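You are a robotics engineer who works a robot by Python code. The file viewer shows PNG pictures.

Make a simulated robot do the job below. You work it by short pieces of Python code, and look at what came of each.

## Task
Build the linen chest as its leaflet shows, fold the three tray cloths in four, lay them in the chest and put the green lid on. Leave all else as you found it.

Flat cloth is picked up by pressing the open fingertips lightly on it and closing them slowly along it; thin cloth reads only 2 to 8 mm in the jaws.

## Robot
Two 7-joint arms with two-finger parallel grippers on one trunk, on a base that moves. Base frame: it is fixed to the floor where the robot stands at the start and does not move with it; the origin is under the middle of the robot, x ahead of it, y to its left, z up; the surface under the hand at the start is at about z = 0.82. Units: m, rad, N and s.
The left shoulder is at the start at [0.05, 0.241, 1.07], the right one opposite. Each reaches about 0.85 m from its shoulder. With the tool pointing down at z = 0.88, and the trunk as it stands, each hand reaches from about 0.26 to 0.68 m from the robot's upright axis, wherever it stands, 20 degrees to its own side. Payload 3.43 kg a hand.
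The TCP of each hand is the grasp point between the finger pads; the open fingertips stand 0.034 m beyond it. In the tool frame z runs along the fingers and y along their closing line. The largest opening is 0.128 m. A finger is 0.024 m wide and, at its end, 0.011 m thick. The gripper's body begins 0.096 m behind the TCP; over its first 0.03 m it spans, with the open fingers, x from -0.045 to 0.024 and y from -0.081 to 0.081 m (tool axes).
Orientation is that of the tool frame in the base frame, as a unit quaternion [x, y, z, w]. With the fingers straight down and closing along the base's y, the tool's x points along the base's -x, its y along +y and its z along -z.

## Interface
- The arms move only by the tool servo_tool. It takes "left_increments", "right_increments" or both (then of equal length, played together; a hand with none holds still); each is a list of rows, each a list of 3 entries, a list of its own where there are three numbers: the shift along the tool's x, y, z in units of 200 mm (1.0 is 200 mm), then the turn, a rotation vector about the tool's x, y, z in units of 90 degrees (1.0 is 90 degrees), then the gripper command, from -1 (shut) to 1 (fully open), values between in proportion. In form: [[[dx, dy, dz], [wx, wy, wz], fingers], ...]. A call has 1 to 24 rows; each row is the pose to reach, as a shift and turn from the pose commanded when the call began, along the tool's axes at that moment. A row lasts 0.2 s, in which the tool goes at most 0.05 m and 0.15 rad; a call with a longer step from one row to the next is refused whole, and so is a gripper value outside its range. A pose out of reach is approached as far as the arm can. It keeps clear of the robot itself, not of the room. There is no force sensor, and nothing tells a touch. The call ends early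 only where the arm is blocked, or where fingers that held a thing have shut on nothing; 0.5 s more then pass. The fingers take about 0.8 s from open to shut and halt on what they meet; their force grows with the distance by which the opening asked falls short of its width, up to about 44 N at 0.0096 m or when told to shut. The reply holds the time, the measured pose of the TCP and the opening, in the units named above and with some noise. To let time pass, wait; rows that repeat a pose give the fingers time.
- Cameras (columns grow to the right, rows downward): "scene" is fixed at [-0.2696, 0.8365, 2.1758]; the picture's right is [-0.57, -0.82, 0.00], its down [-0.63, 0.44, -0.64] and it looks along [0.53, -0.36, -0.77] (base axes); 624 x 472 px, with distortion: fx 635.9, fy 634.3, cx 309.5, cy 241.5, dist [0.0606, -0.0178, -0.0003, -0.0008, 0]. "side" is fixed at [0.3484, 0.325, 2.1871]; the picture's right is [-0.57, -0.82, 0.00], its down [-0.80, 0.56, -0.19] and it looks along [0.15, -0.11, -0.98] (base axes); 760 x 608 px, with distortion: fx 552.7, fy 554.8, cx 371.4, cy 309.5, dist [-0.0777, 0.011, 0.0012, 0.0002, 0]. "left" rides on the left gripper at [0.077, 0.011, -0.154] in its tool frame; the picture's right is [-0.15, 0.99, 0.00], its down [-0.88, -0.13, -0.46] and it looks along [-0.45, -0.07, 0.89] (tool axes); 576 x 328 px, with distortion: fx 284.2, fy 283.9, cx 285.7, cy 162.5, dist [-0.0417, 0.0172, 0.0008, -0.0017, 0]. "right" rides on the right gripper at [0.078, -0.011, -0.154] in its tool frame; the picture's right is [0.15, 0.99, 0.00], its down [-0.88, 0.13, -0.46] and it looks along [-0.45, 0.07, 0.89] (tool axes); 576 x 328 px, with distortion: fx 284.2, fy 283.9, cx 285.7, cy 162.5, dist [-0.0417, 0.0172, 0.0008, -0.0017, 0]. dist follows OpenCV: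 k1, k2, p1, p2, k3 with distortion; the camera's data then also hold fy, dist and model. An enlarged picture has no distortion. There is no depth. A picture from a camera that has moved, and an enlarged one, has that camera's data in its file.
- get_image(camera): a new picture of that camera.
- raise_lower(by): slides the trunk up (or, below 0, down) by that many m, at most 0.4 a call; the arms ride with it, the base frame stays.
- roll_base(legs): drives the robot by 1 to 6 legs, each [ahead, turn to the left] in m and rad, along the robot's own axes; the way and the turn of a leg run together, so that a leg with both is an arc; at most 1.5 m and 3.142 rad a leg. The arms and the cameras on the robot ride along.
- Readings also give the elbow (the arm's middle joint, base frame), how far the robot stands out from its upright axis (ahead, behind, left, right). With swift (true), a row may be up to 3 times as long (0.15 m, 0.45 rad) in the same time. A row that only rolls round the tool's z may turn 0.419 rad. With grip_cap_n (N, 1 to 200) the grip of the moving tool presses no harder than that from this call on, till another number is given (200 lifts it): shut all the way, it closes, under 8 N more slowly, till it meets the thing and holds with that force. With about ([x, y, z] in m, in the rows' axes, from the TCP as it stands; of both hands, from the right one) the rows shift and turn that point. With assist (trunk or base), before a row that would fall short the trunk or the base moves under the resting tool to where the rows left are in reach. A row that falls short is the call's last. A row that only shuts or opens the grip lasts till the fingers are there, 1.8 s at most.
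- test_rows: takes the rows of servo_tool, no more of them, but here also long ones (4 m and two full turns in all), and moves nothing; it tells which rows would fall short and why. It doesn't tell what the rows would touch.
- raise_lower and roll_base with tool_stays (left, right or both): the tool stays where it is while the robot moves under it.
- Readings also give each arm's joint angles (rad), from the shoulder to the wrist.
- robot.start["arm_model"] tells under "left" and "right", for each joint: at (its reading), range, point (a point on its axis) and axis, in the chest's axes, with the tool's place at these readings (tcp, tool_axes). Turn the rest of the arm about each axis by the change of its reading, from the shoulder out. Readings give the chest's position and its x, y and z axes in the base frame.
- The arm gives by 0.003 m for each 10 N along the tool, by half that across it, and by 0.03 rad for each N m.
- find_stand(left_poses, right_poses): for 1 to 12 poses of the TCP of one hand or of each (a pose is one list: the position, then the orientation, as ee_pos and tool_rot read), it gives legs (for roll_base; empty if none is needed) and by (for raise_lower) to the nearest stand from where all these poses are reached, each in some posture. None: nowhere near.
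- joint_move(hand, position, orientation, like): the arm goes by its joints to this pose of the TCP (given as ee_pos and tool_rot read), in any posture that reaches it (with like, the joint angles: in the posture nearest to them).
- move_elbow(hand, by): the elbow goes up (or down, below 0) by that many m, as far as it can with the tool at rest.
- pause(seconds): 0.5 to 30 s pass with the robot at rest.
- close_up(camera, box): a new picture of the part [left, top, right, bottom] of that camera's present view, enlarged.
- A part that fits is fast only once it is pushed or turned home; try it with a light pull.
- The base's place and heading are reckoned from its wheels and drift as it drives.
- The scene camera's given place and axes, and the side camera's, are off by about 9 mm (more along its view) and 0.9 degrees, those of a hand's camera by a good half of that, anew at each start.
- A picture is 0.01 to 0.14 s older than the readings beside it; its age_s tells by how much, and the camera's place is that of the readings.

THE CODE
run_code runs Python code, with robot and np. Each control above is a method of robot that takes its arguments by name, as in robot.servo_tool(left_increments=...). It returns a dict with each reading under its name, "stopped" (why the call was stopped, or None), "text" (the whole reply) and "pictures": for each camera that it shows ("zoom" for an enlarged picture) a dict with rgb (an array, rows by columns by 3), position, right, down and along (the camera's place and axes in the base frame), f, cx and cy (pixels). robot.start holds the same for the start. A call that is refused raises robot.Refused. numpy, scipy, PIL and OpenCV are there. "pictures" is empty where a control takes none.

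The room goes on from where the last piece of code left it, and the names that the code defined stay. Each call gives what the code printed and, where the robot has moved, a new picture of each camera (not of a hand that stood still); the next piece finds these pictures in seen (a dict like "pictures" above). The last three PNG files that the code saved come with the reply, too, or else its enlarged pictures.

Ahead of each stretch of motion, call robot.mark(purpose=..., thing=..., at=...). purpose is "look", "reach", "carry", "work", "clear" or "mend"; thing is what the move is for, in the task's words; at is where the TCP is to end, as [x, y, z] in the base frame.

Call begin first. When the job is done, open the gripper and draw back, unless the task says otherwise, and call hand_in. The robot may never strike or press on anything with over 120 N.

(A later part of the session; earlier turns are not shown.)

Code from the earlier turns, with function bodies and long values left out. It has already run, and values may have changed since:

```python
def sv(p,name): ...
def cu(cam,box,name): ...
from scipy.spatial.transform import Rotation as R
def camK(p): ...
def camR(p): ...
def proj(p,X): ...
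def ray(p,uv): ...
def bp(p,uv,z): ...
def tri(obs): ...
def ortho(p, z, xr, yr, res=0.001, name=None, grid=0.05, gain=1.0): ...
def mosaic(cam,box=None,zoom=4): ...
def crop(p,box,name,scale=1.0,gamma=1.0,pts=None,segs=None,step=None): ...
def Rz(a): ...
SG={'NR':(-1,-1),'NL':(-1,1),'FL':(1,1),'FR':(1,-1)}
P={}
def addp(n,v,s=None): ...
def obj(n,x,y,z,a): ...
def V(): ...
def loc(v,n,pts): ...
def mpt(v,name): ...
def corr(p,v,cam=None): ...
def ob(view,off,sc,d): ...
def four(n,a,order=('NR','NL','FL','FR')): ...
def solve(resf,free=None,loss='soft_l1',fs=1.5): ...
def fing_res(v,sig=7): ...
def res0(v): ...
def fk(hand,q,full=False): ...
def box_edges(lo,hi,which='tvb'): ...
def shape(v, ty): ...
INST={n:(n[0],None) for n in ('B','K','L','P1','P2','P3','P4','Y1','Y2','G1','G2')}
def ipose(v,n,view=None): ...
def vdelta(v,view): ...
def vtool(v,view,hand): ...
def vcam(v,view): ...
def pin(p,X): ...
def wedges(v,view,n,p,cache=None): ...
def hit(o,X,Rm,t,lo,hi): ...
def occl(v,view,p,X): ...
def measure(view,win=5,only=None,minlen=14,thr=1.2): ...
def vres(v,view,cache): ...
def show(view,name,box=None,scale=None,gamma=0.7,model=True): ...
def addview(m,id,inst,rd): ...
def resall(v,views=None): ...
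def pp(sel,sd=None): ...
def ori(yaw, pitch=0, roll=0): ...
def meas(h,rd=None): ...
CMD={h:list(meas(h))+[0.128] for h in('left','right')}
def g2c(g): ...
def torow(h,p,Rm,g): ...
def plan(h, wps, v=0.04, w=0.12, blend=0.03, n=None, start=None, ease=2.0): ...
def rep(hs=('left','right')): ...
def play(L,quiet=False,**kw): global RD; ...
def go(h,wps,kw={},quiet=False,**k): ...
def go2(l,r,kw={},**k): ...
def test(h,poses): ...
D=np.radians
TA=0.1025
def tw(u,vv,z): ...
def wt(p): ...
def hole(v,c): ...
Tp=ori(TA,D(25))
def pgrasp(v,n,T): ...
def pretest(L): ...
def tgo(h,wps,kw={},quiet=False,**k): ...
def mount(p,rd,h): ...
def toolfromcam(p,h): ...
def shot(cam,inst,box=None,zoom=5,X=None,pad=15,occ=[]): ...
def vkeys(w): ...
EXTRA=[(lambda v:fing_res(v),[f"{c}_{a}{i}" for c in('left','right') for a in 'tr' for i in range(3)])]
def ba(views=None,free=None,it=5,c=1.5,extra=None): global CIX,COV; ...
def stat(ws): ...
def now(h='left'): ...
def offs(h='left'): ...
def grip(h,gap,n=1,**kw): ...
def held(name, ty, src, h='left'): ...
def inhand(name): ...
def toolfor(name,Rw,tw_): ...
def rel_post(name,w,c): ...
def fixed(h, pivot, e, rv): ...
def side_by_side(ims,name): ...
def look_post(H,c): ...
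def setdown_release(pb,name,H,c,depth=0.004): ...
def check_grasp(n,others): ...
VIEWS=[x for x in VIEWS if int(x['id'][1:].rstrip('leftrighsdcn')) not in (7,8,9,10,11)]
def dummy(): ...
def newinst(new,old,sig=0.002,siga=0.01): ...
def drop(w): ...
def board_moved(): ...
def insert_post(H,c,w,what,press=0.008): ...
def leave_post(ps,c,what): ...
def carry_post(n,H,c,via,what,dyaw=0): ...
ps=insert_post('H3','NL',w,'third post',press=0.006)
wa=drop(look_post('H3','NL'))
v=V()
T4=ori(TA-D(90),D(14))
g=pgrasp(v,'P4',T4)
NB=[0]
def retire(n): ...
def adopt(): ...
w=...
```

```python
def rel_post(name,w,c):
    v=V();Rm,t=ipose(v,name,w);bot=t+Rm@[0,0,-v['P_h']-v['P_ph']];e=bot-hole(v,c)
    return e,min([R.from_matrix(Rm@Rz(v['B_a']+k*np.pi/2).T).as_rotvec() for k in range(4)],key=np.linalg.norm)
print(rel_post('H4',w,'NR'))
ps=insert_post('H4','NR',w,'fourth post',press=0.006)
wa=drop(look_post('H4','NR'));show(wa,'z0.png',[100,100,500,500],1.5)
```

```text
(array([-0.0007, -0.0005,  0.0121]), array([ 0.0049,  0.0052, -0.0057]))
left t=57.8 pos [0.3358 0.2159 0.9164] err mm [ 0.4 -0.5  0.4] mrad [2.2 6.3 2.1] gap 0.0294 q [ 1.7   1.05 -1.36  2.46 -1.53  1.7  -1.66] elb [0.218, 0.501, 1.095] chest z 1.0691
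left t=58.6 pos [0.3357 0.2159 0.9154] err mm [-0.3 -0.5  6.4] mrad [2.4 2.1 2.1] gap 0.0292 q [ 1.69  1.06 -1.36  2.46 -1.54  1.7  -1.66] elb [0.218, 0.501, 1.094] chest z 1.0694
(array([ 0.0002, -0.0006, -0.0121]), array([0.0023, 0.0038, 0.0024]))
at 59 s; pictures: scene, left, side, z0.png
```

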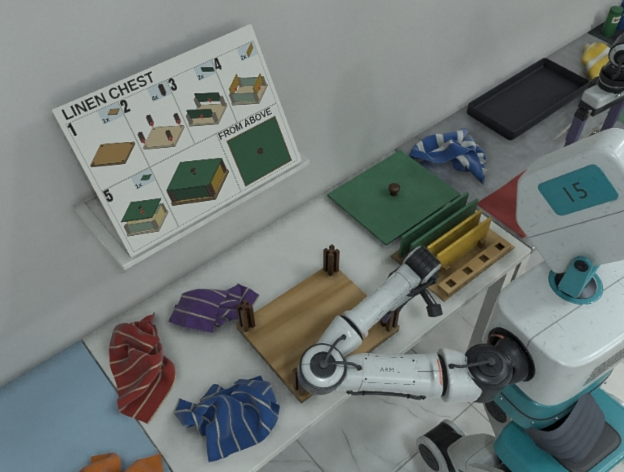

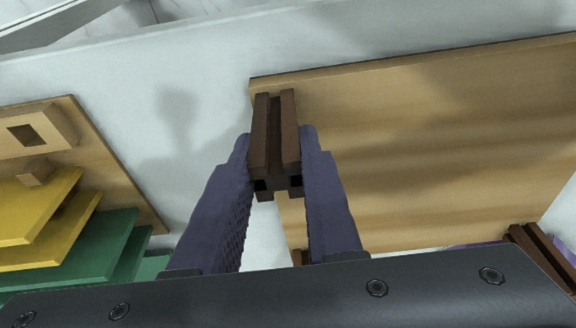

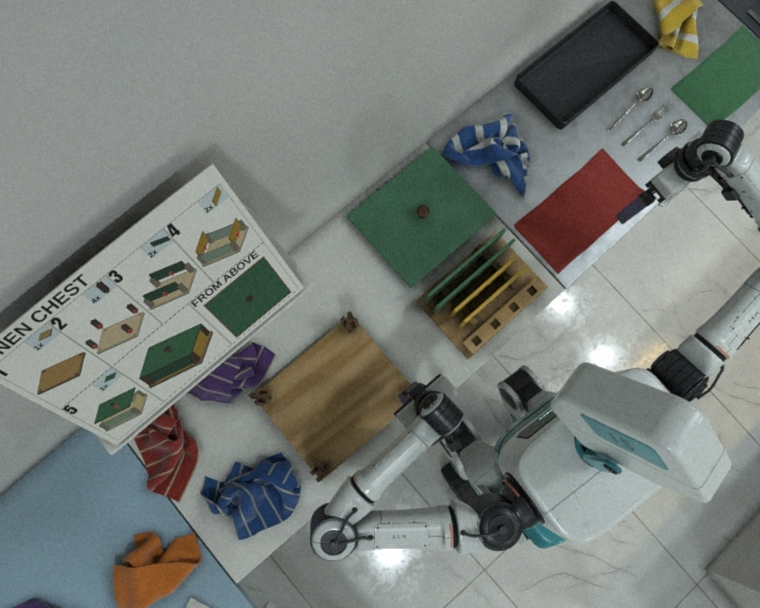

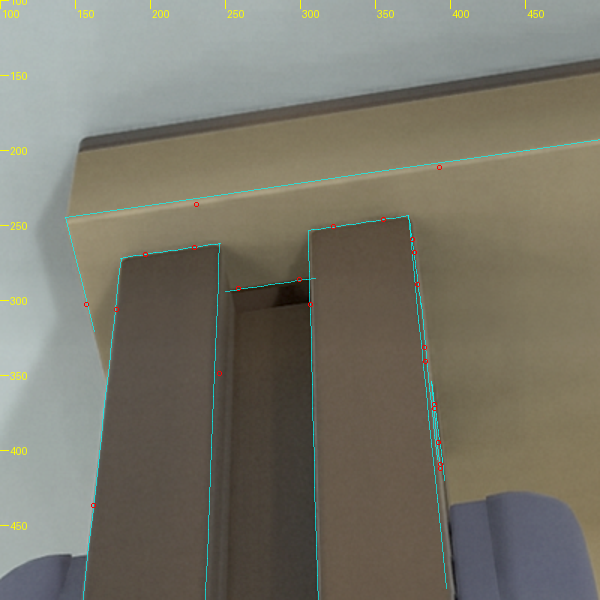

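```python
w=[x for x in VIEWS if x['id']=='v1left'][0];v=V();p=vcam(v,w);T,tc=vtool(v,w,'left')
segs=[]
for s in(-1,1):
  for z in np.arange(0.034,-0.07,-0.01):
    g=w['gaps']['left']/2
    X=tc+np.array([[0.012,s*(g+y),z] for y in(0,0.01,0.02,0.03)])@T.T;U=pin(p,X);segs+=[(U[0],U[1]),(U[2],U[3])]
crop(w,[750,550,2100,1300],'z0.png',1,0.6,segs=segs)
for u in [(1585,648),(1680,650),(1712,760),(1765,770),(1830,900),(1900,1060),(1985,1260)]:
    d=T.T@ray(p,u)[0];o=T.T@(p['position']-tc);X=o+d*(0.012-o[0])/d[0];print(u,'from tip',round(0.034-X[2],4),'thick',round(X[1]-g,4))
```

```text
(1585, 648) from tip 0.0008 thick 0.0006
(1680, 650) from tip 0.0064 thick 0.0125
(1712, 760) from tip 0.041 thick 0.0114
(1765, 770) from tip 0.0451 thick 0.0163
(1830, 900) from tip 0.0728 thick 0.0169
(1900, 1060) from tip 0.0962 thick 0.0167
(1985, 1260) from tip 0.1163 thick 0.0164
at 59 s; pictures: z0.png
```

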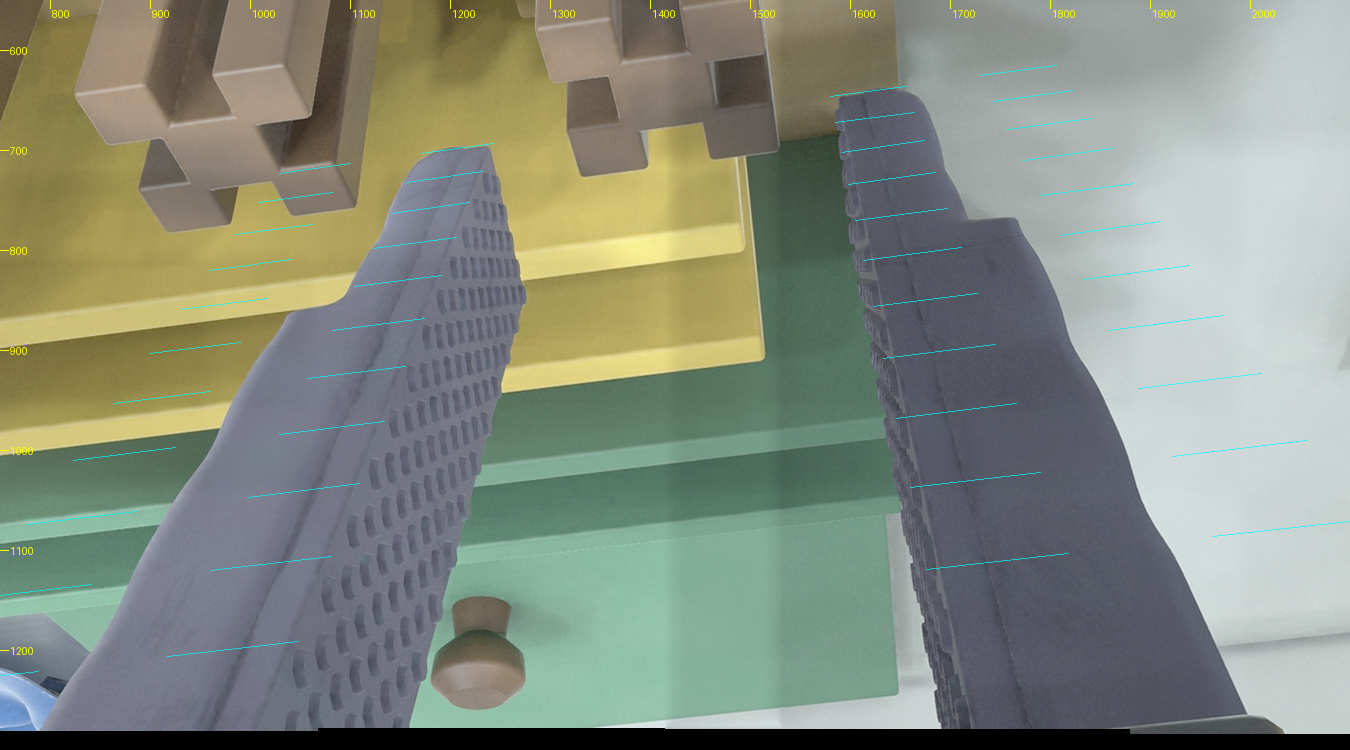

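```python
play({'left':[(ps+[0,0,-0.001],CMD['left'][1],0.0)]},quiet=True)
leave_post(ps,'NR','fourth post')
v=V()
def wgrasp(v,n,tilt,depth):
    T=ori(v[n+'_a']+D(90),-D(tilt));return loc(v,n,[0,0.005*tilt/50,-depth])[0],T
g,Tw=wgrasp(v,'G2',50,0.014)
robot.mark(purpose='reach',thing='first green wall',at=g.tolist())
tgo('left',[(ps+[0,0,0.06],None,None,0.7),(tw(0.44,0.05,1.0),ori(TA+D(45),-D(20)),0.03),(g+[0,0,0.085],Tw,0.016),(g+[0,0,0.055],Tw,None,0.6)],blend=0.025)
w=shot('left',['G2','G1','Y2','Y1','L','K'],[60,0,520,250]);measure(w,8);ba([w],free=lambda k:k.startswith(w['id']),it=3);measure(w,3);stat([w]);pp(lambda k:k.startswith(w['id']))
show(w,'z0.png')
```

```text
left t=64.5 pos [ 0.5123 -0.0709  0.9507] err mm [-0.2 -0.6  0.1] mrad [-1.   4.   2.8] gap 0.0163 q [ 1.53  0.46 -1.41  1.55 -1.23  0.91 -0.49] elb [0.336, 0.362, 1.061] chest z 1.0689
[('v30left', 24, 0.72)]
v30left_d0=0.0001  v30left_d1=-0.0010  v30left_d2=0.0007  v30left_d3=-0.0024  v30left_d4=-0.0017  v30left_d5=0.0005
at 65 s; pictures: scene, left, side, z0.png
```

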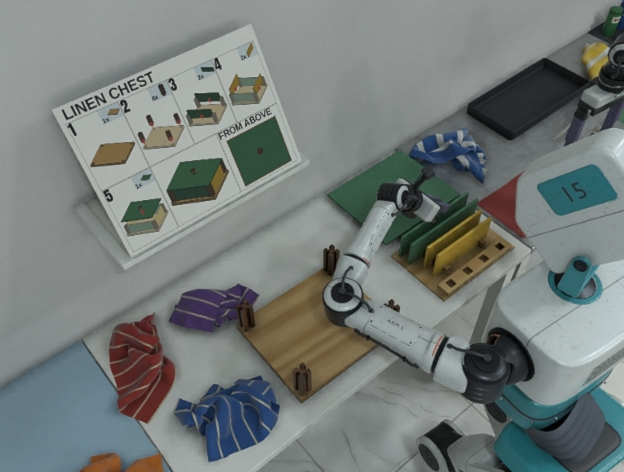

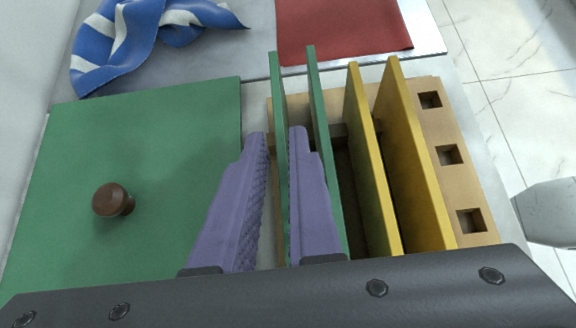

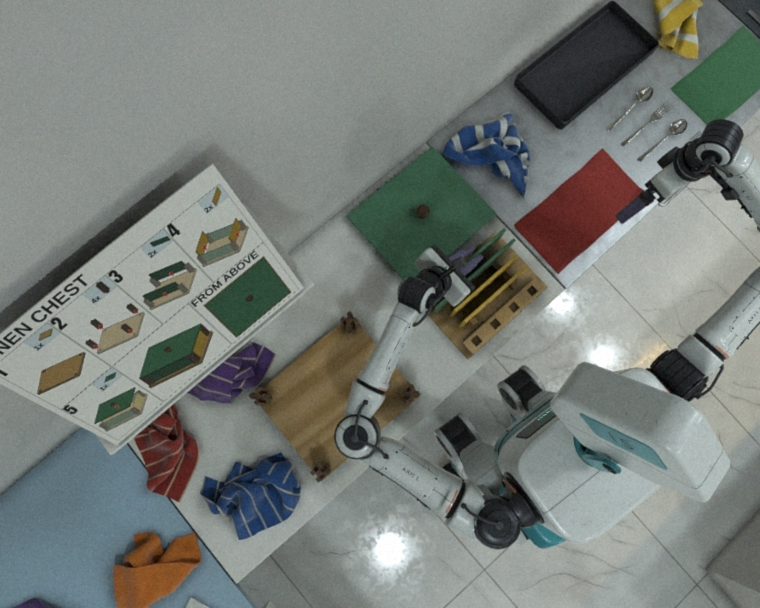

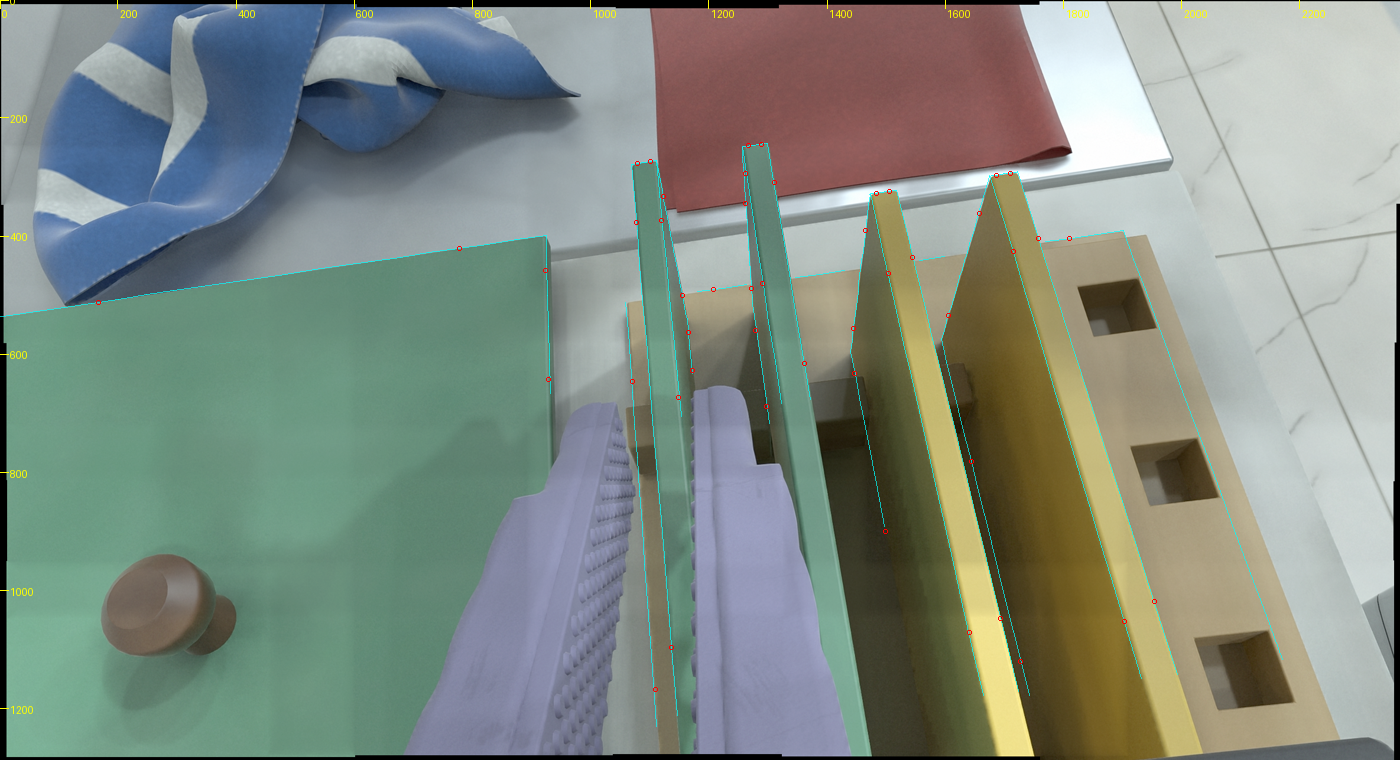

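```python
QS=['QFL','QFR','QNL','QNR']
v=V();cor=[mpt(v,'B.'+c)+[0,0,z] for c in SG for z in(0,0.09)]
wsd=shot('side',['B']+QS,X=cor,zoom=6,pad=5);wsc=shot('scene',['B']+QS,X=cor,zoom=6,pad=5)
def postcon(v):
    o=[]
    for c in SG:
        h=hole(v,c);o+=[(v['Q'+c+'_x']-h[0])/0.0004,(v['Q'+c+'_y']-h[1])/0.0004,(v['Q'+c+'_z']-h[2]-v['P_h'])/0.0001,(v['Q'+c+'_a']-v['B_a'])/0.01]
    return np.array(o)
PCK=[q+s for q in QS+['B'] for s in('_x','_y','_z','_a')]+['P_h']
EXTRA.append((postcon,PCK))
P['B_z'][1]=None
EXTRA.append((lambda v:np.array([(v['B_z']-v['Bo1_z'])/0.0001]),['B_z','Bo1_z']))
for x in(wsd,wsc):measure(x,4)
ba(it=3)
for x in(wsd,wsc,w):measure(x,3)
sd=ba(it=3);stat(VIEWS);pp(lambda k:k[:4] in('left','side') or k[:2] in('B_','G2','G_','W_') or k[0]=='Q' or k.startswith(w['id']),sd)
v=V();print({c:((ipose(v,'Q'+c)[1]-hole(v,c))*1e3).round(2) for c in SG})
show(wsd,'z0.png',gamma=0.6)
```

```text
[('v0left', 160, 0.45), ('v0right', 172, 0.4), ('v0side', 148, 0.29), ('v0scene', 161, 0.14), ('v1left', 166, 0.65), ('v2right', 124, 0.38), ('v3side', 145, 0.28), ('v4left', 37, 0.76), ('v5left', 34, 0.64), ('v6scene', 14, 0.28), ('v12left', 43, 0.85), ('v19left', 43, 0.64), ('v24left', 33, 0.83), ('v30left', 24, 0.45), ('v31side', 134, 0.4), ('v32scene', 111, 0.22)]
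left_t0=0.0062(0.3)  left_r0=0.0006(0.7)  left_t1=-0.0033(0.3)  left_r1=0.0068(0.7)  left_t2=0.0058(0.4)  left_r2=0.0007(0.7)  side_t0=-0.0024(0.8)  side_r0=0.0015(0.5)  side_t1=-0.0046(0.7)  side_r1=-0.0052(0.6)  side_t2=0.0062(0.5)  side_r2=-0.0004(0.5)  B_x=0.4363(0.3)  B_y=0.3611(0.2)  B_z=0.8388(0.4)  B_a=0.0906(0.7)  B_lx=0.2600(0.1)  B_ly=0.3099(0.1)  B_hx=0.1100(0.0)  B_hy=0.1350(0.0)  B_w=0.0188(0.0)  G2_x=0.5131(0.3)  G2_y=-0.0752(0.2)  G2_z=0.9090(0.4)  G2_a=0.1025(0.6)  G_l=0.2545(0.1)  W_t=0.0078(0.0)  W_h=0.0840(0.1)  B_t=0.0150  QFL_x=0.5335(0.4)  QFL_y=0.5054(0.2)  QFL_z=0.9235(0.5)  QFL_a=0.0879(3.5)  QFR_x=0.5580(0.3)  QFR_y=0.2363(0.2)  QFR_z=0.9235(0.4)  QFR_a=0.0844(3.8)  QNL_x=0.3146(0.4)  QNL_y=0.4855(0.2)  QNL_z=0.9235(0.4)  QNL_a=0.0940(3.2)  QNR_x=0.3388(0.3)  QNR_y=0.2165(0.2)  QNR_z=0.9235(0.4)  QNR_a=0.0873(4.2)  v30left_d0=0.0002(0.3)  v30left_d1=-0.0005(0.4)  v30left_d2=0.0002(0.3)  v30left_d3=-0.0015(1.0)  v30left_d4=-0.0010(0.8)  v30left_d5=0.0002(0.7)
{'NR': array([-0.15, -0.11, 84.7 ]), 'NL': array([ 0.06, -0.08, 84.78]), 'FL': array([-0.16, -0.07, 84.69]), 'FR': array([-0.14, -0.21, 84.72])}
at 65 s; pictures: z0.png
```

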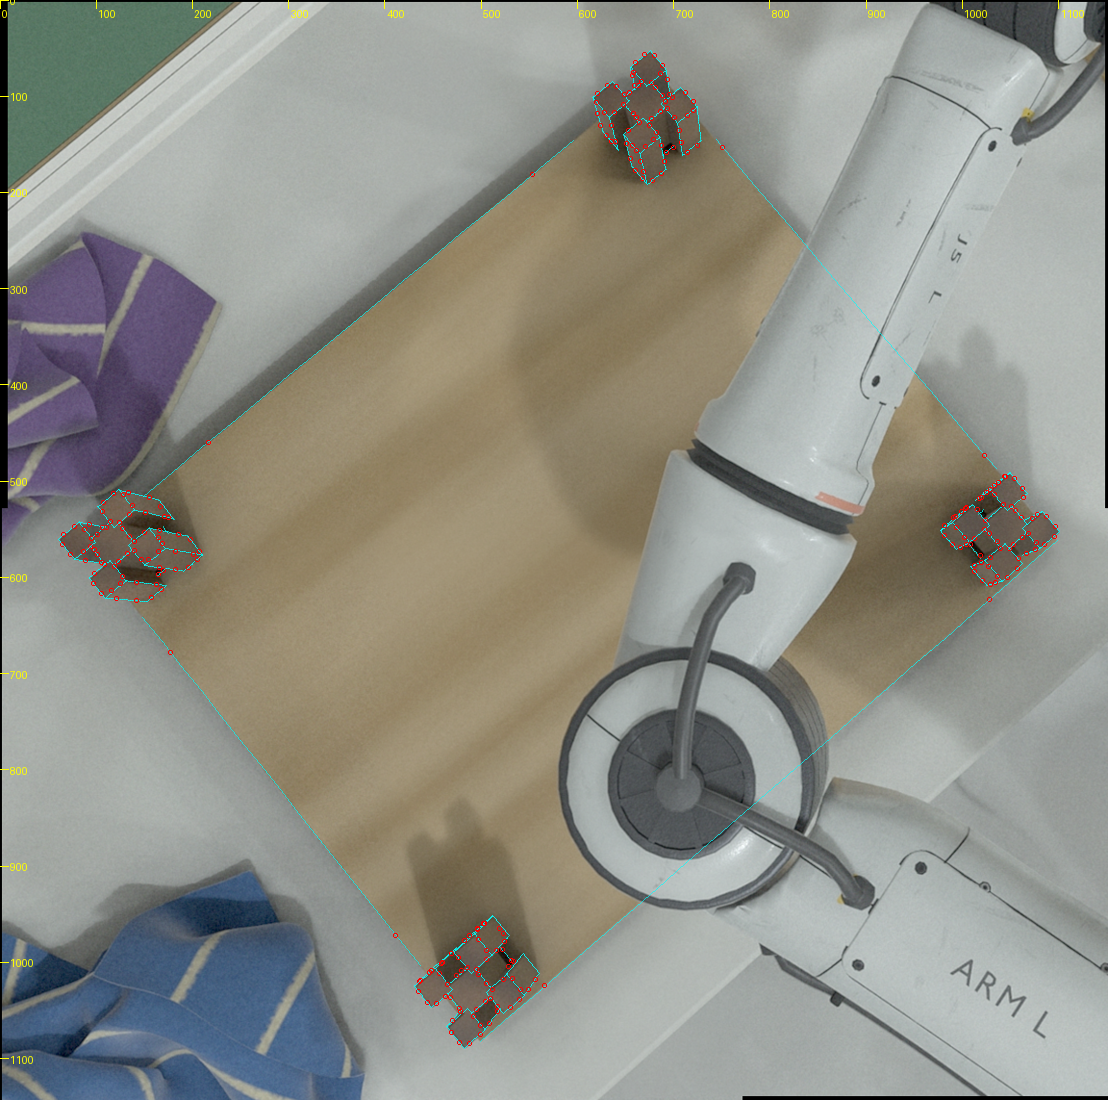

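```python
v=V();g,Tw=wgrasp(v,'G2',50,0.014)
T,tc=vtool(v,w,'left');dp=tc-CMD['left'][0];dR=T@CMD['left'][1].T;print(dp,R.from_matrix(dR).as_rotvec())
tgo('left',[(g-dp*[1,1,0],dR.T@Tw)],v=0.02)
def check_wall(n,others):
    w=shot('left',[n]+others,[180,0,460,200]);fr=lambda k:k.startswith(w['id'])
    measure(w,8);ba([w],free=fr,it=3);measure(w,3);ba([w],free=fr,it=2);v=V();T,tc=vtool(v,w,'left');Rm,t=ipose(v,n);print('in tool',T.T@(t-tc),'normal',T.T@Rm[:,0]);pp(fr);stat([w]);return w
w=check_wall('G2',['G1','Y2','Y1','L','K']);show(w,'z0.png',scale=0.7)
```

```text
[ 0.0001  0.0003 -0.0005] [-0.0023  0.0023  0.0023]
left t=65.8 pos [ 0.5122 -0.0708  0.8947] err mm [-0.3 -0.2 -0.3] mrad [-2.6  5.7  4.3] gap 0.0163 q [ 1.44  0.47 -1.45  1.55 -1.29  0.84 -0.54] elb [0.333, 0.363, 1.032] chest z 1.0689
in tool [ 0.0148 -0.0002 -0.0053] normal [ 0.0027 -1.      0.0009]
v33left_d0=0.0000  v33left_d1=-0.0005  v33left_d2=0.0003  v33left_d3=-0.0023  v33left_d4=-0.0014  v33left_d5=0.0011
[('v33left', 19, 0.63)]
at 66 s; pictures: scene, left, side, z0.png
```

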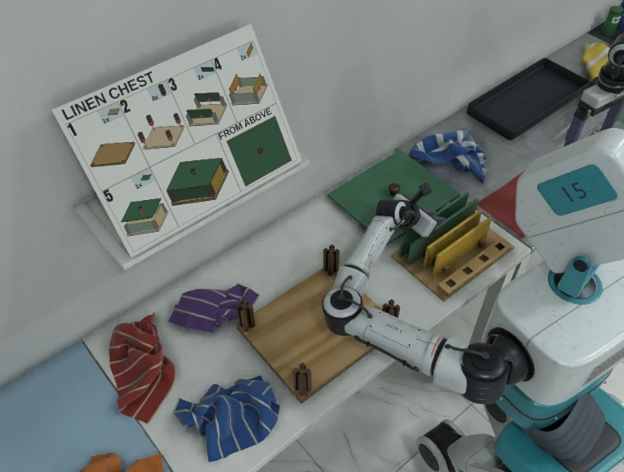

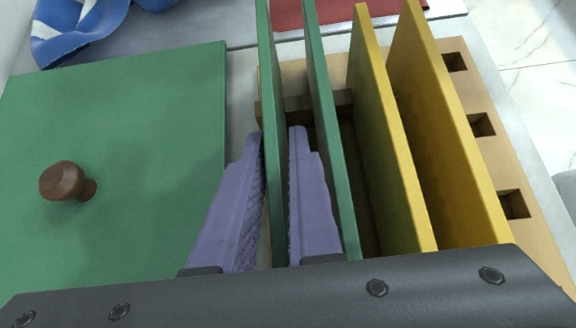

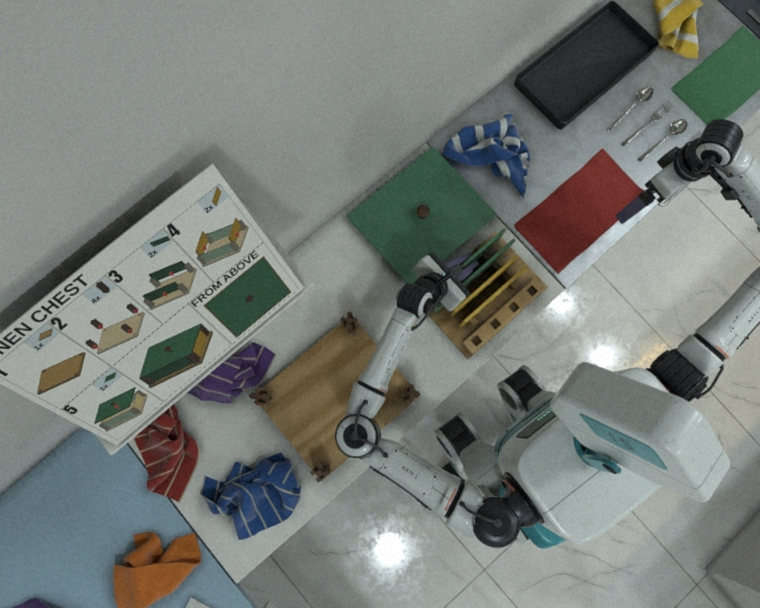

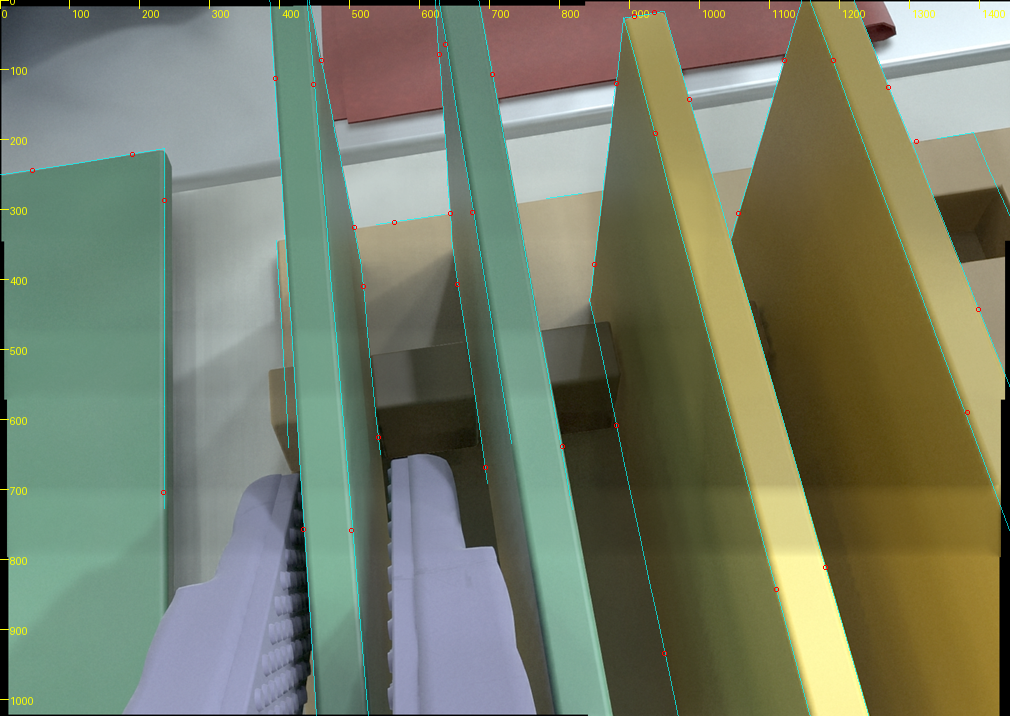

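```python
def held2(name,src,w,h='left'):
    v=V();T,tc=vtool(v,w,h);Rm,t=ipose(v,src);INST[name]=(INST[src][0],(h,T.T@Rm));tl=Rm.T@(t-tc)
    for k,x,s in zip(('_x','_y','_z'),tl,(0.0006,0.0004,0.0004)): addp(name+k,x,s)
    for k,s in(('_a',0.006),('_rx',0.003),('_ry',0.006)): addp(name+k,0,s)
def slotpose(v,a,b):
    # wall frame: y runs from post a to post b
    A=ipose(v,'Q'+a)[1];B=ipose(v,'Q'+b)[1];d=B-A;return Rz(np.arctan2(d[1],d[0])-np.pi/2),(A+B)/2
def rel_wall(H,w,a,b):
    v=V();Rs,c=slotpose(v,a,b);Rm,t=ipose(v,H,w);L=v[INST[H][0]+'_l']/2
    ends=[Rs.T@(t+Rm@[0,s*L,-v['W_h']]-c)-[0,s*L,0] for s in(-1,1)]
    rv=R.from_matrix(Rs.T@Rm).as_rotvec();print('ends (across, along, height) mm',(ends[0]*1e3).round(2),(ends[1]*1e3).round(2),'rot mrad',(rv*1e3).round(1));return ends,rv
grip('left',0.0);held2('HG2','G2',w);v=V()
Rs,c=slotpose(v,'FR','FL');p,T=toolfor('HG2',Rs,c+[0,0,v['W_h']+0.006])
robot.mark(purpose='carry',thing='first green wall',at=(p-[0,0,0.09]).tolist())
p0=CMD['left'][0].copy();zc=p[2]+0.008
tgo('left',[(p0+[0,0,0.045],None,None,0.6),([p0[0],p0[1]+0.03,zc],None),([p[0]-0.02,p[1]-0.03,zc],T),(p,T,None,0.4)],blend=0.02)
def look_wall(H,a,b,extra=[],fixed=('scene','side')):
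    v=V();w=shot('left',[H,'B']+QS+extra,[120,0,480,230]);ws=[w]
    for cam in fixed:
        for c in(a,b):
            t=ipose(v,'Q'+c)[1];ws.append(drop(shot(cam,[H,'Q'+c],X=[t,t+[0,0,.09],t-[0,0,.08]],zoom=6,pad=10)))
    drop(w);fr=lambda k:k.startswith(w['id']) or k[:len(H)+1]==H+'_'
    measure(w,8);ba([w],free=fr,it=3);measure(w,3);ba([w],free=fr,it=2);pp(fr);rel_wall(H,w,a,b)
    for x in ws[1:]:
        x['tools']['left']=w['tools']['left'];measure(x,4)
    stat(ws);return ws
ws=look_wall('HG2','FR','FL');show(ws[0],'z0.png',scale=0.7)
side_by_side([show(x,None,None,1.1,0.6) for x in ws[1:3]],'z1.png');side_by_side([show(x,None,None,0.9,0.6) for x in ws[3:5]],'z2.png')
```

```text
left t=66.6 pos [ 0.5123 -0.0706  0.8948] err mm [-0.2 -0.  -0.2] mrad [-2.6  5.7  4.3] gap 0.0075 q [ 1.44  0.47 -1.45  1.55 -1.28  0.84 -0.54] elb [0.333, 0.363, 1.032] chest z 1.0689
left t=70.5 pos [0.5445 0.3762 0.9982] err mm [-0.5 -0.1 -0.5] mrad [-3.7  2.2  2.1] gap 0.0075 q [ 1.56  0.95 -1.18  0.79 -0.94  1.82 -1.42] elb [0.246, 0.482, 1.076] chest z 1.0699
HG2_x=-0.0003  HG2_y=-0.0054  HG2_z=0.0148  HG2_a=0.0003  HG2_rx=0.0002  HG2_ry=0.0011  v34left_d0=0.0006  v34left_d1=-0.0007  v34left_d2=-0.0007  v34left_d3=-0.0018  v34left_d4=-0.0010  v34left_d5=-0.0009
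ends (across, along, height) mm [-0.26  0.4   4.77] [-0.39  0.4   3.63] rot mrad [-4.5  2.2  0.5]
[('v34left', 36, 0.65), ('v35scene', 28, 0.26), ('v36scene', 18, 0.32), ('v37side', 30, 0.43), ('v38side', 2, 0.41)]
at 71 s; pictures: scene, left, side, z0.png, z1.png, z2.png
```

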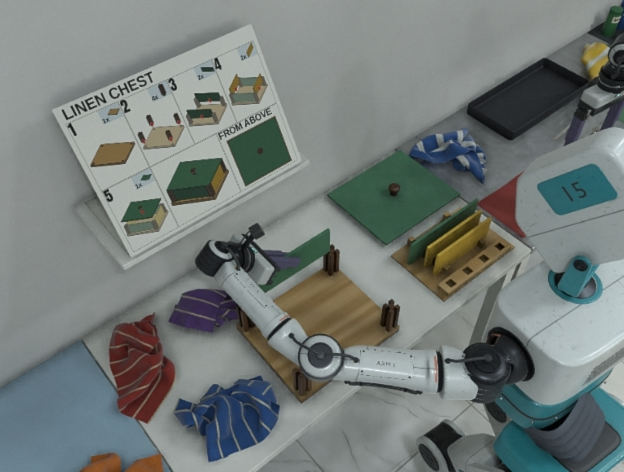

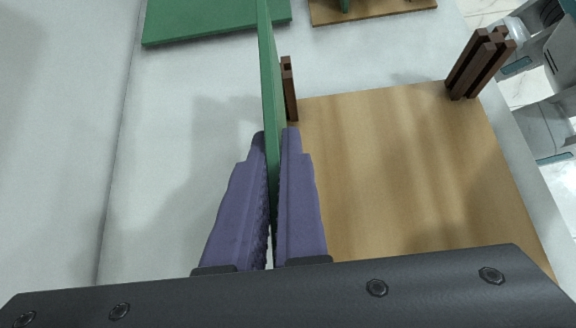

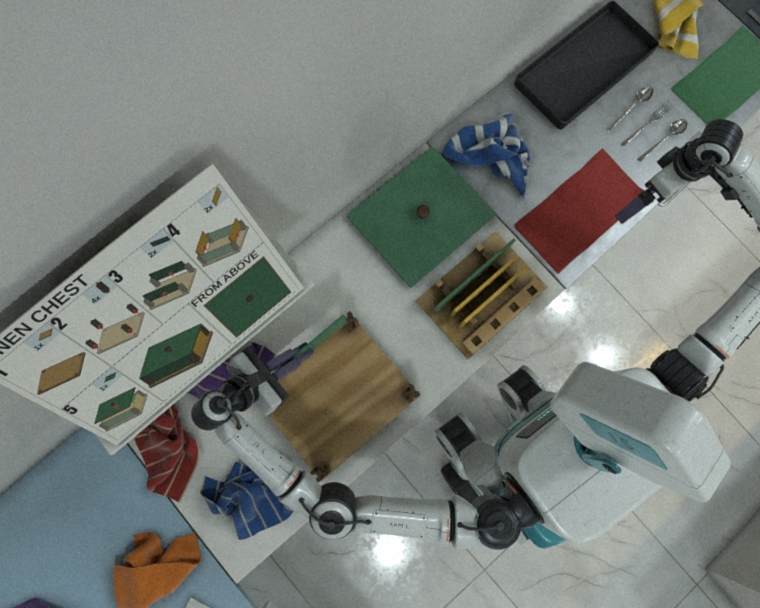

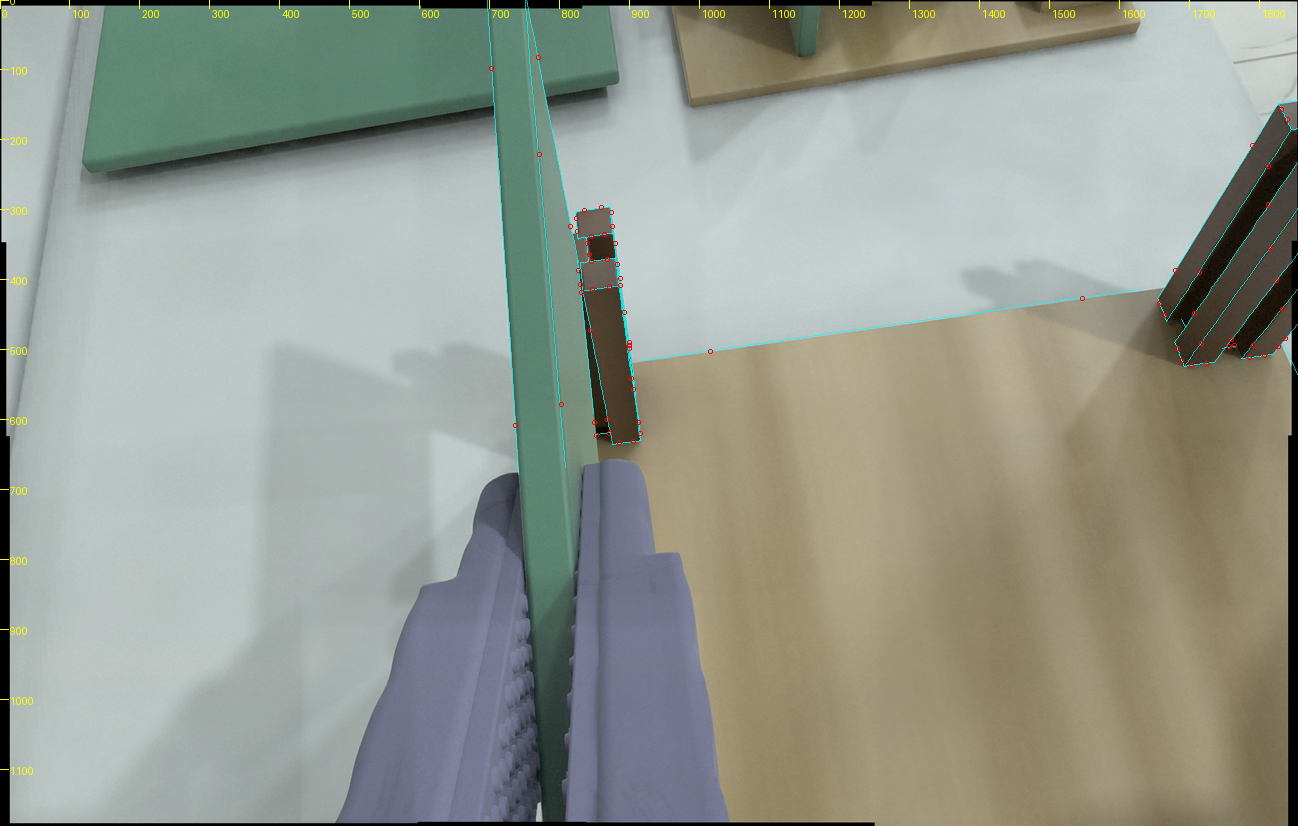

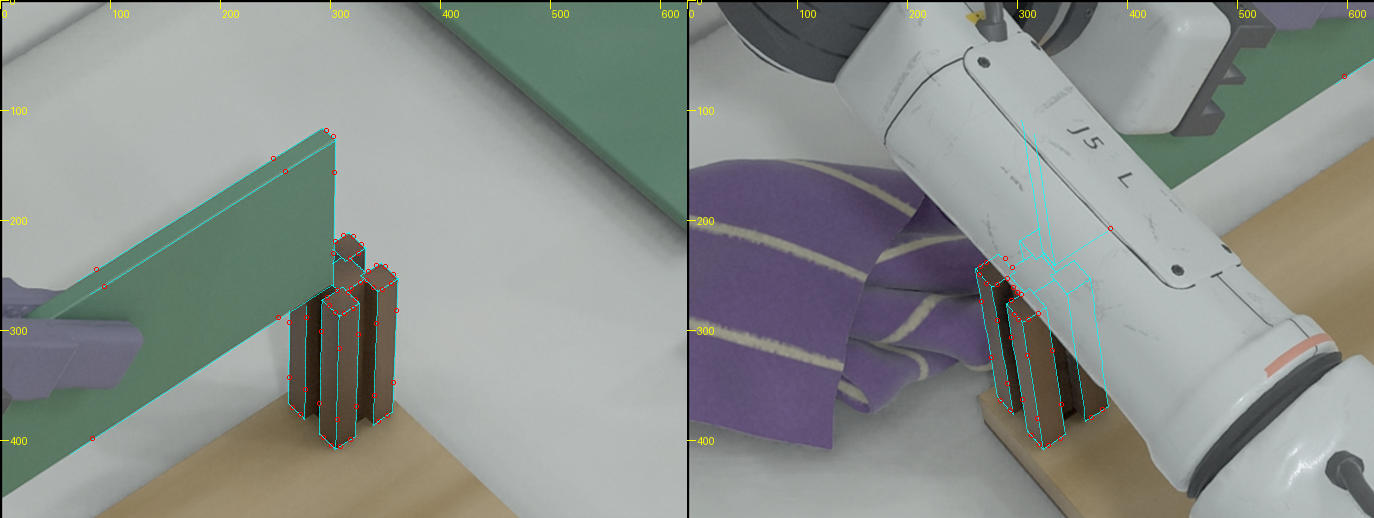

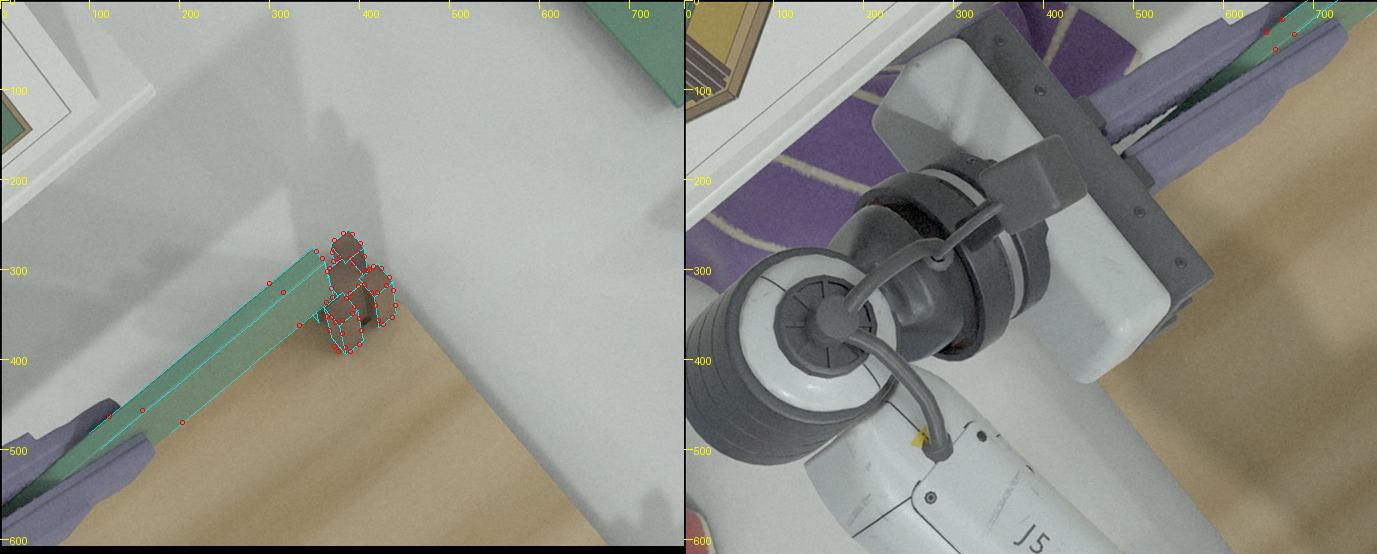

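```python
def vtool(v,view,hand):
    tc,q=view['tools'][hand]; T=R.from_quat(q).as_matrix()
    if view['cam']==hand: dt,dR=vdelta(v,view); return dR@T,tc+dt
    if hand=='left' and 'tid' in view: dt,dR=vdelta(v,{'id':view['tid']}); return dR@T,tc+dt
    return T,tc
_vk=vkeys
def vkeys(w): return _vk(w)+([f"{w['tid']}_d{i}" for i in range(6)] if 'tid' in w else [])
def joint(ws,H,a,b):
    w=ws[0];fr=lambda k:k.startswith(w['id']) or k[:len(H)+1]==H+'_'
    for x in ws[1:]: x['tid']=w['id']
    ba(ws,free=fr,it=3)
    for x in ws: measure(x,3)
    ba(ws,free=fr,it=3);stat(ws);pp(fr);return rel_wall(H,w,a,b)
ends,rv=joint(ws,'HG2','FR','FL')
def pred(H,w,a,b):
    # wall against slots from the present readings, with the offsets found in view w
    x=dict(w);x['tools']=dict(w['tools']);tc,T=now();x['tools']['left']=(tc,R.from_matrix(T).as_quat());return rel_wall(H,x,a,b)
def wallfix(ends,rv,a,b,height,along=0,gain=(1,1,1)):
    v=V();Rs,c=slotpose(v,a,b);m=(ends[0]+ends[1])/2
    return fixed('left',c+Rs@m,Rs@(m-[0,along,height]),Rs@(rv*gain))
p,T=wallfix(ends,rv,'FR','FL',0.0015)
play({'left':[(p,T,0.0)]*2});ends,rv=pred('HG2',ws[0],'FR','FL')
```

```text
[('v34left', 36, 0.6), ('v35scene', 29, 0.23), ('v36scene', 17, 0.31), ('v37side', 30, 0.32), ('v38side', 2, 0.3)]
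HG2_x=-0.0003  HG2_y=-0.0052  HG2_z=0.0151  HG2_a=0.0007  HG2_rx=0.0004  HG2_ry=0.0006  v34left_d0=0.0004  v34left_d1=-0.0005  v34left_d2=-0.0003  v34left_d3=-0.0012  v34left_d4=-0.0017  v34left_d5=0.0000
ends (across, along, height) mm [-0.25  0.86  5.22] [-0.71  0.86  4.29] rot mrad [-3.7  1.1  1.8]
left t=71.4 pos [0.5453 0.3748 0.9958] err mm [-0.3 -0.4  0.3] mrad [ 1.  -2.4  1.8] gap 0.0075 q [ 1.56  0.95 -1.18  0.81 -0.95  1.81 -1.42] elb [0.245, 0.483, 1.075] chest z 1.0699
ends (across, along, height) mm [0.56 0.04 1.47] [0.26 0.04 2.73] rot mrad [ 4.9 -5.1  1.1]
at 71 s; pictures: scene, side
```

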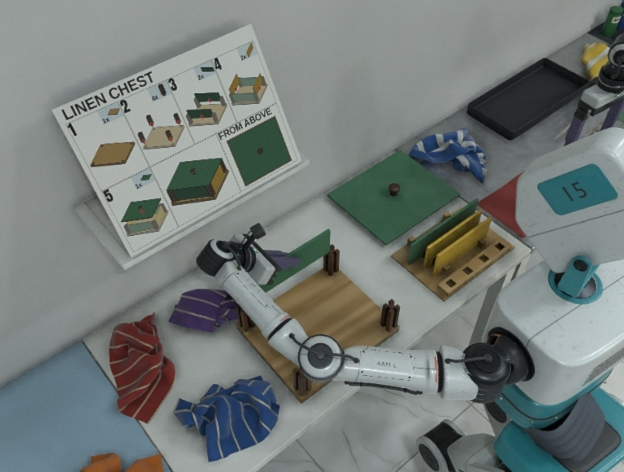

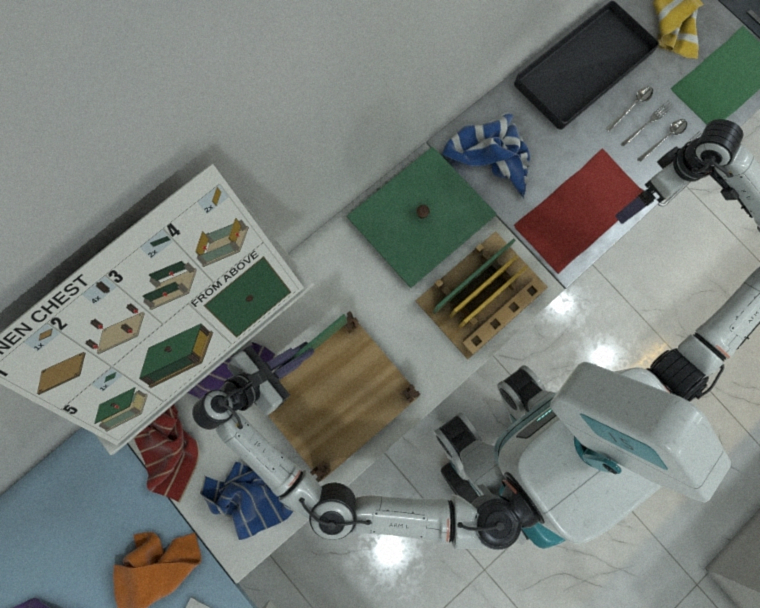

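```python
ws=look_wall('HG2','FR','FL');ends,rv=joint(ws,'HG2','FR','FL')
p,T=wallfix(ends,rv,'FR','FL',0.0012,gain=(0,0,0))
play({'left':[(p,T,0.0),(p-[0,0,0.002],T,0.0),(p-[0,0,0.0045],T,0.0),(p-[0,0,0.007],T,0.0)]});ends,rv=pred('HG2',ws[0],'FR','FL');dummy()
```

```text
HG2_x=-0.0003  HG2_y=-0.0054  HG2_z=0.0148  HG2_a=0.0003  HG2_rx=0.0001  HG2_ry=0.0013  v39left_d0=0.0011  v39left_d1=-0.0005  v39left_d2=-0.0005  v39left_d3=-0.0021  v39left_d4=0.0004  v39left_d5=-0.0012
ends (across, along, height) mm [ 0.85 -0.34  1.24] [ 0.96 -0.34  2.25] rot mrad [ 4.  -2.3 -0.4]
[('v39left', 34, 0.93), ('v40scene', 28, 0.26), ('v41scene', 18, 0.29), ('v42side', 29, 0.4), ('v43side', 2, 1.07)]
[('v39left', 34, 0.72), ('v40scene', 29, 0.24), ('v41scene', 19, 0.31), ('v42side', 28, 0.33), ('v43side', 2, 0.44)]
HG2_x=-0.0003  HG2_y=-0.0053  HG2_z=0.0150  HG2_a=0.0007  HG2_rx=0.0011  HG2_ry=0.0008  v39left_d0=0.0005  v39left_d1=-0.0003  v39left_d2=0.0000  v39left_d3=-0.0008  v39left_d4=-0.0013  v39left_d5=0.0006
ends (across, along, height) mm [0.75 0.11 1.64] [0.3  0.11 3.18] rot mrad [ 6.1 -4.5  1.7]
left t=72.6 pos [0.5449 0.3746 0.9867] err mm [-0.1 -0.4 -0.6] mrad [ 2.9 -3.   3.7] gap 0.0075 q [ 1.53  0.96 -1.18  0.82 -0.94  1.79 -1.43] elb [0.243, 0.484, 1.07] chest z 1.0699
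ends (across, along, height) mm [ 0.35 -0.13 -7.1 ] [-0.4  -0.14 -5.9 ] rot mrad [ 4.7 -3.9  2.9]
at 73 s; pictures: scene, left, side, d.png
```

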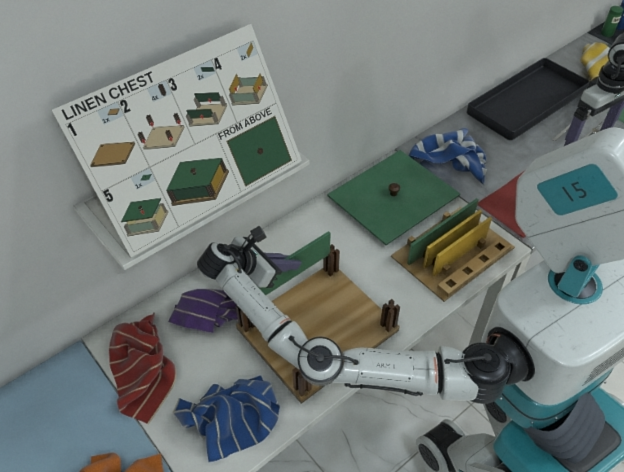

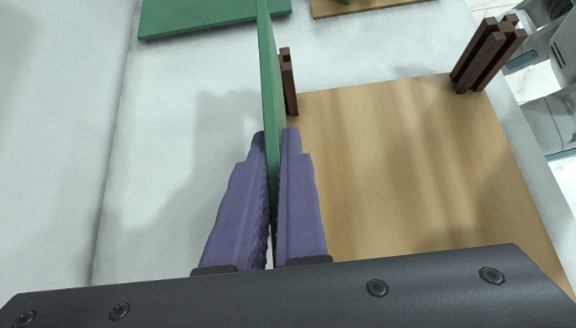

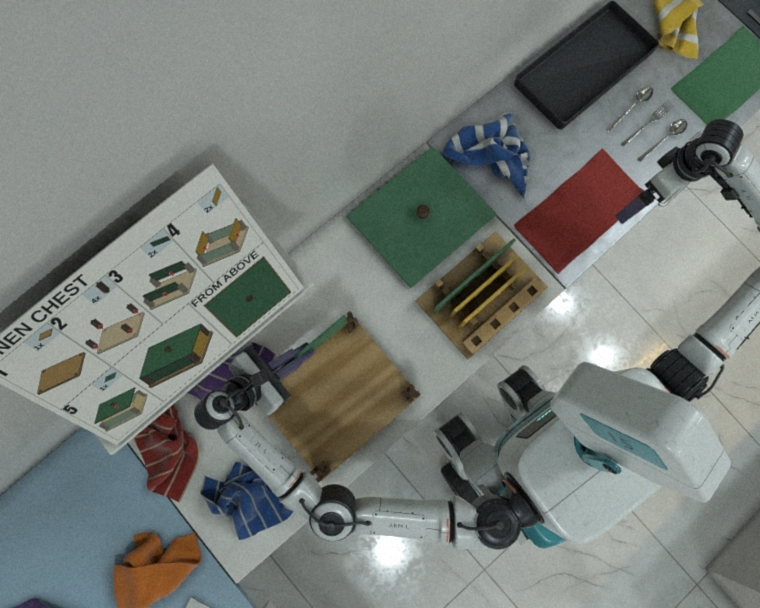

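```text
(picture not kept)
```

```python
def slide(H,w,a,b,ends,rv,what):
    v=V();p,T=wallfix(ends,rv,a,b,-v['P_h'],gain=(0.4,0.4,0.3));p[:2]=(p[:2]+CMD['left'][0][:2])/2
    robot.mark(purpose='work',thing=what,at=p.tolist())
    mid=(p+CMD['left'][0])/2
    if not tgo('left',[(mid,T)],v=0.014): return None
    if offs()[0][2]>0.003: print('drag');return None
    if not tgo('left',[(p+[0,0,0.002],T),(p-[0,0,0.003],T,None,0.3)],v=0.014,blend=0.001): return None
    pred(H,w,a,b);return p
pw=slide('HG2',ws[0],'FR','FL',ends,rv,'first green wall')
ws=look_wall('HG2','FR','FL');ends,rv=joint(ws,'HG2','FR','FL');show(ws[0],'z0.png',scale=0.6)
side_by_side([show(x,None,None,1.1,0.6) for x in ws[1:3]],'z1.png')
```

```text
left t=73.9 pos [0.5446 0.375  0.9478] err mm [-0.5 -0.1 -0.3] mrad [ 3.  -3.8  2.7] gap 0.0075 q [ 1.44  0.98 -1.18  0.86 -0.94  1.73 -1.48] elb [0.238, 0.488, 1.054] chest z 1.0699
left t=75.3 pos [0.5451 0.3746 0.909 ] err mm [-0.  -0.6  3. ] mrad [-2.8 -0.9  2.8] gap 0.0075 q [ 1.39  0.98 -1.24  0.85 -0.89  1.67 -1.56] elb [0.236, 0.488, 1.043] chest z 1.0695
ends (across, along, height) mm [  0.19  -0.63 -84.38] [  0.13  -0.63 -84.27] rot mrad [ 0.5 -1.   0.3]
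HG2_x=-0.0001  HG2_y=-0.0055  HG2_z=0.0148  HG2_a=0.0002  HG2_rx=-0.0009  HG2_ry=0.0031  v44left_d0=0.0005  v44left_d1=0.0002  v44left_d2=0.0001  v44left_d3=-0.0008  v44left_d4=0.0016  v44left_d5=0.0013
ends (across, along, height) mm [  0.05  -0.46 -84.26] [ -0.05  -0.46 -84.59] rot mrad [-1.3  4.3  0.4]
[('v44left', 15, 0.89), ('v45scene', 33, 0.32), ('v46scene', 7, 0.6), ('v47side', 34, 0.46), ('v48side', 4, 0.8)]
[('v44left', 16, 0.85), ('v45scene', 33, 0.34), ('v46scene', 8, 0.53), ('v47side', 34, 0.45), ('v48side', 4, 0.38)]
HG2_x=-0.0001  HG2_y=-0.0056  HG2_z=0.0147  HG2_a=-0.0002  HG2_rx=0.0002  HG2_ry=0.0022  v44left_d0=0.0003  v44left_d1=0.0001  v44left_d2=0.0002  v44left_d3=-0.0003  v44left_d4=0.0002  v44left_d5=0.0023
ends (across, along, height) mm [  0.1   -0.42 -84.5 ] [ -0.16  -0.42 -84.46] rot mrad [0.2 1.9 1. ]
at 75 s; pictures: scene, left, side, z0.png, z1.png
```

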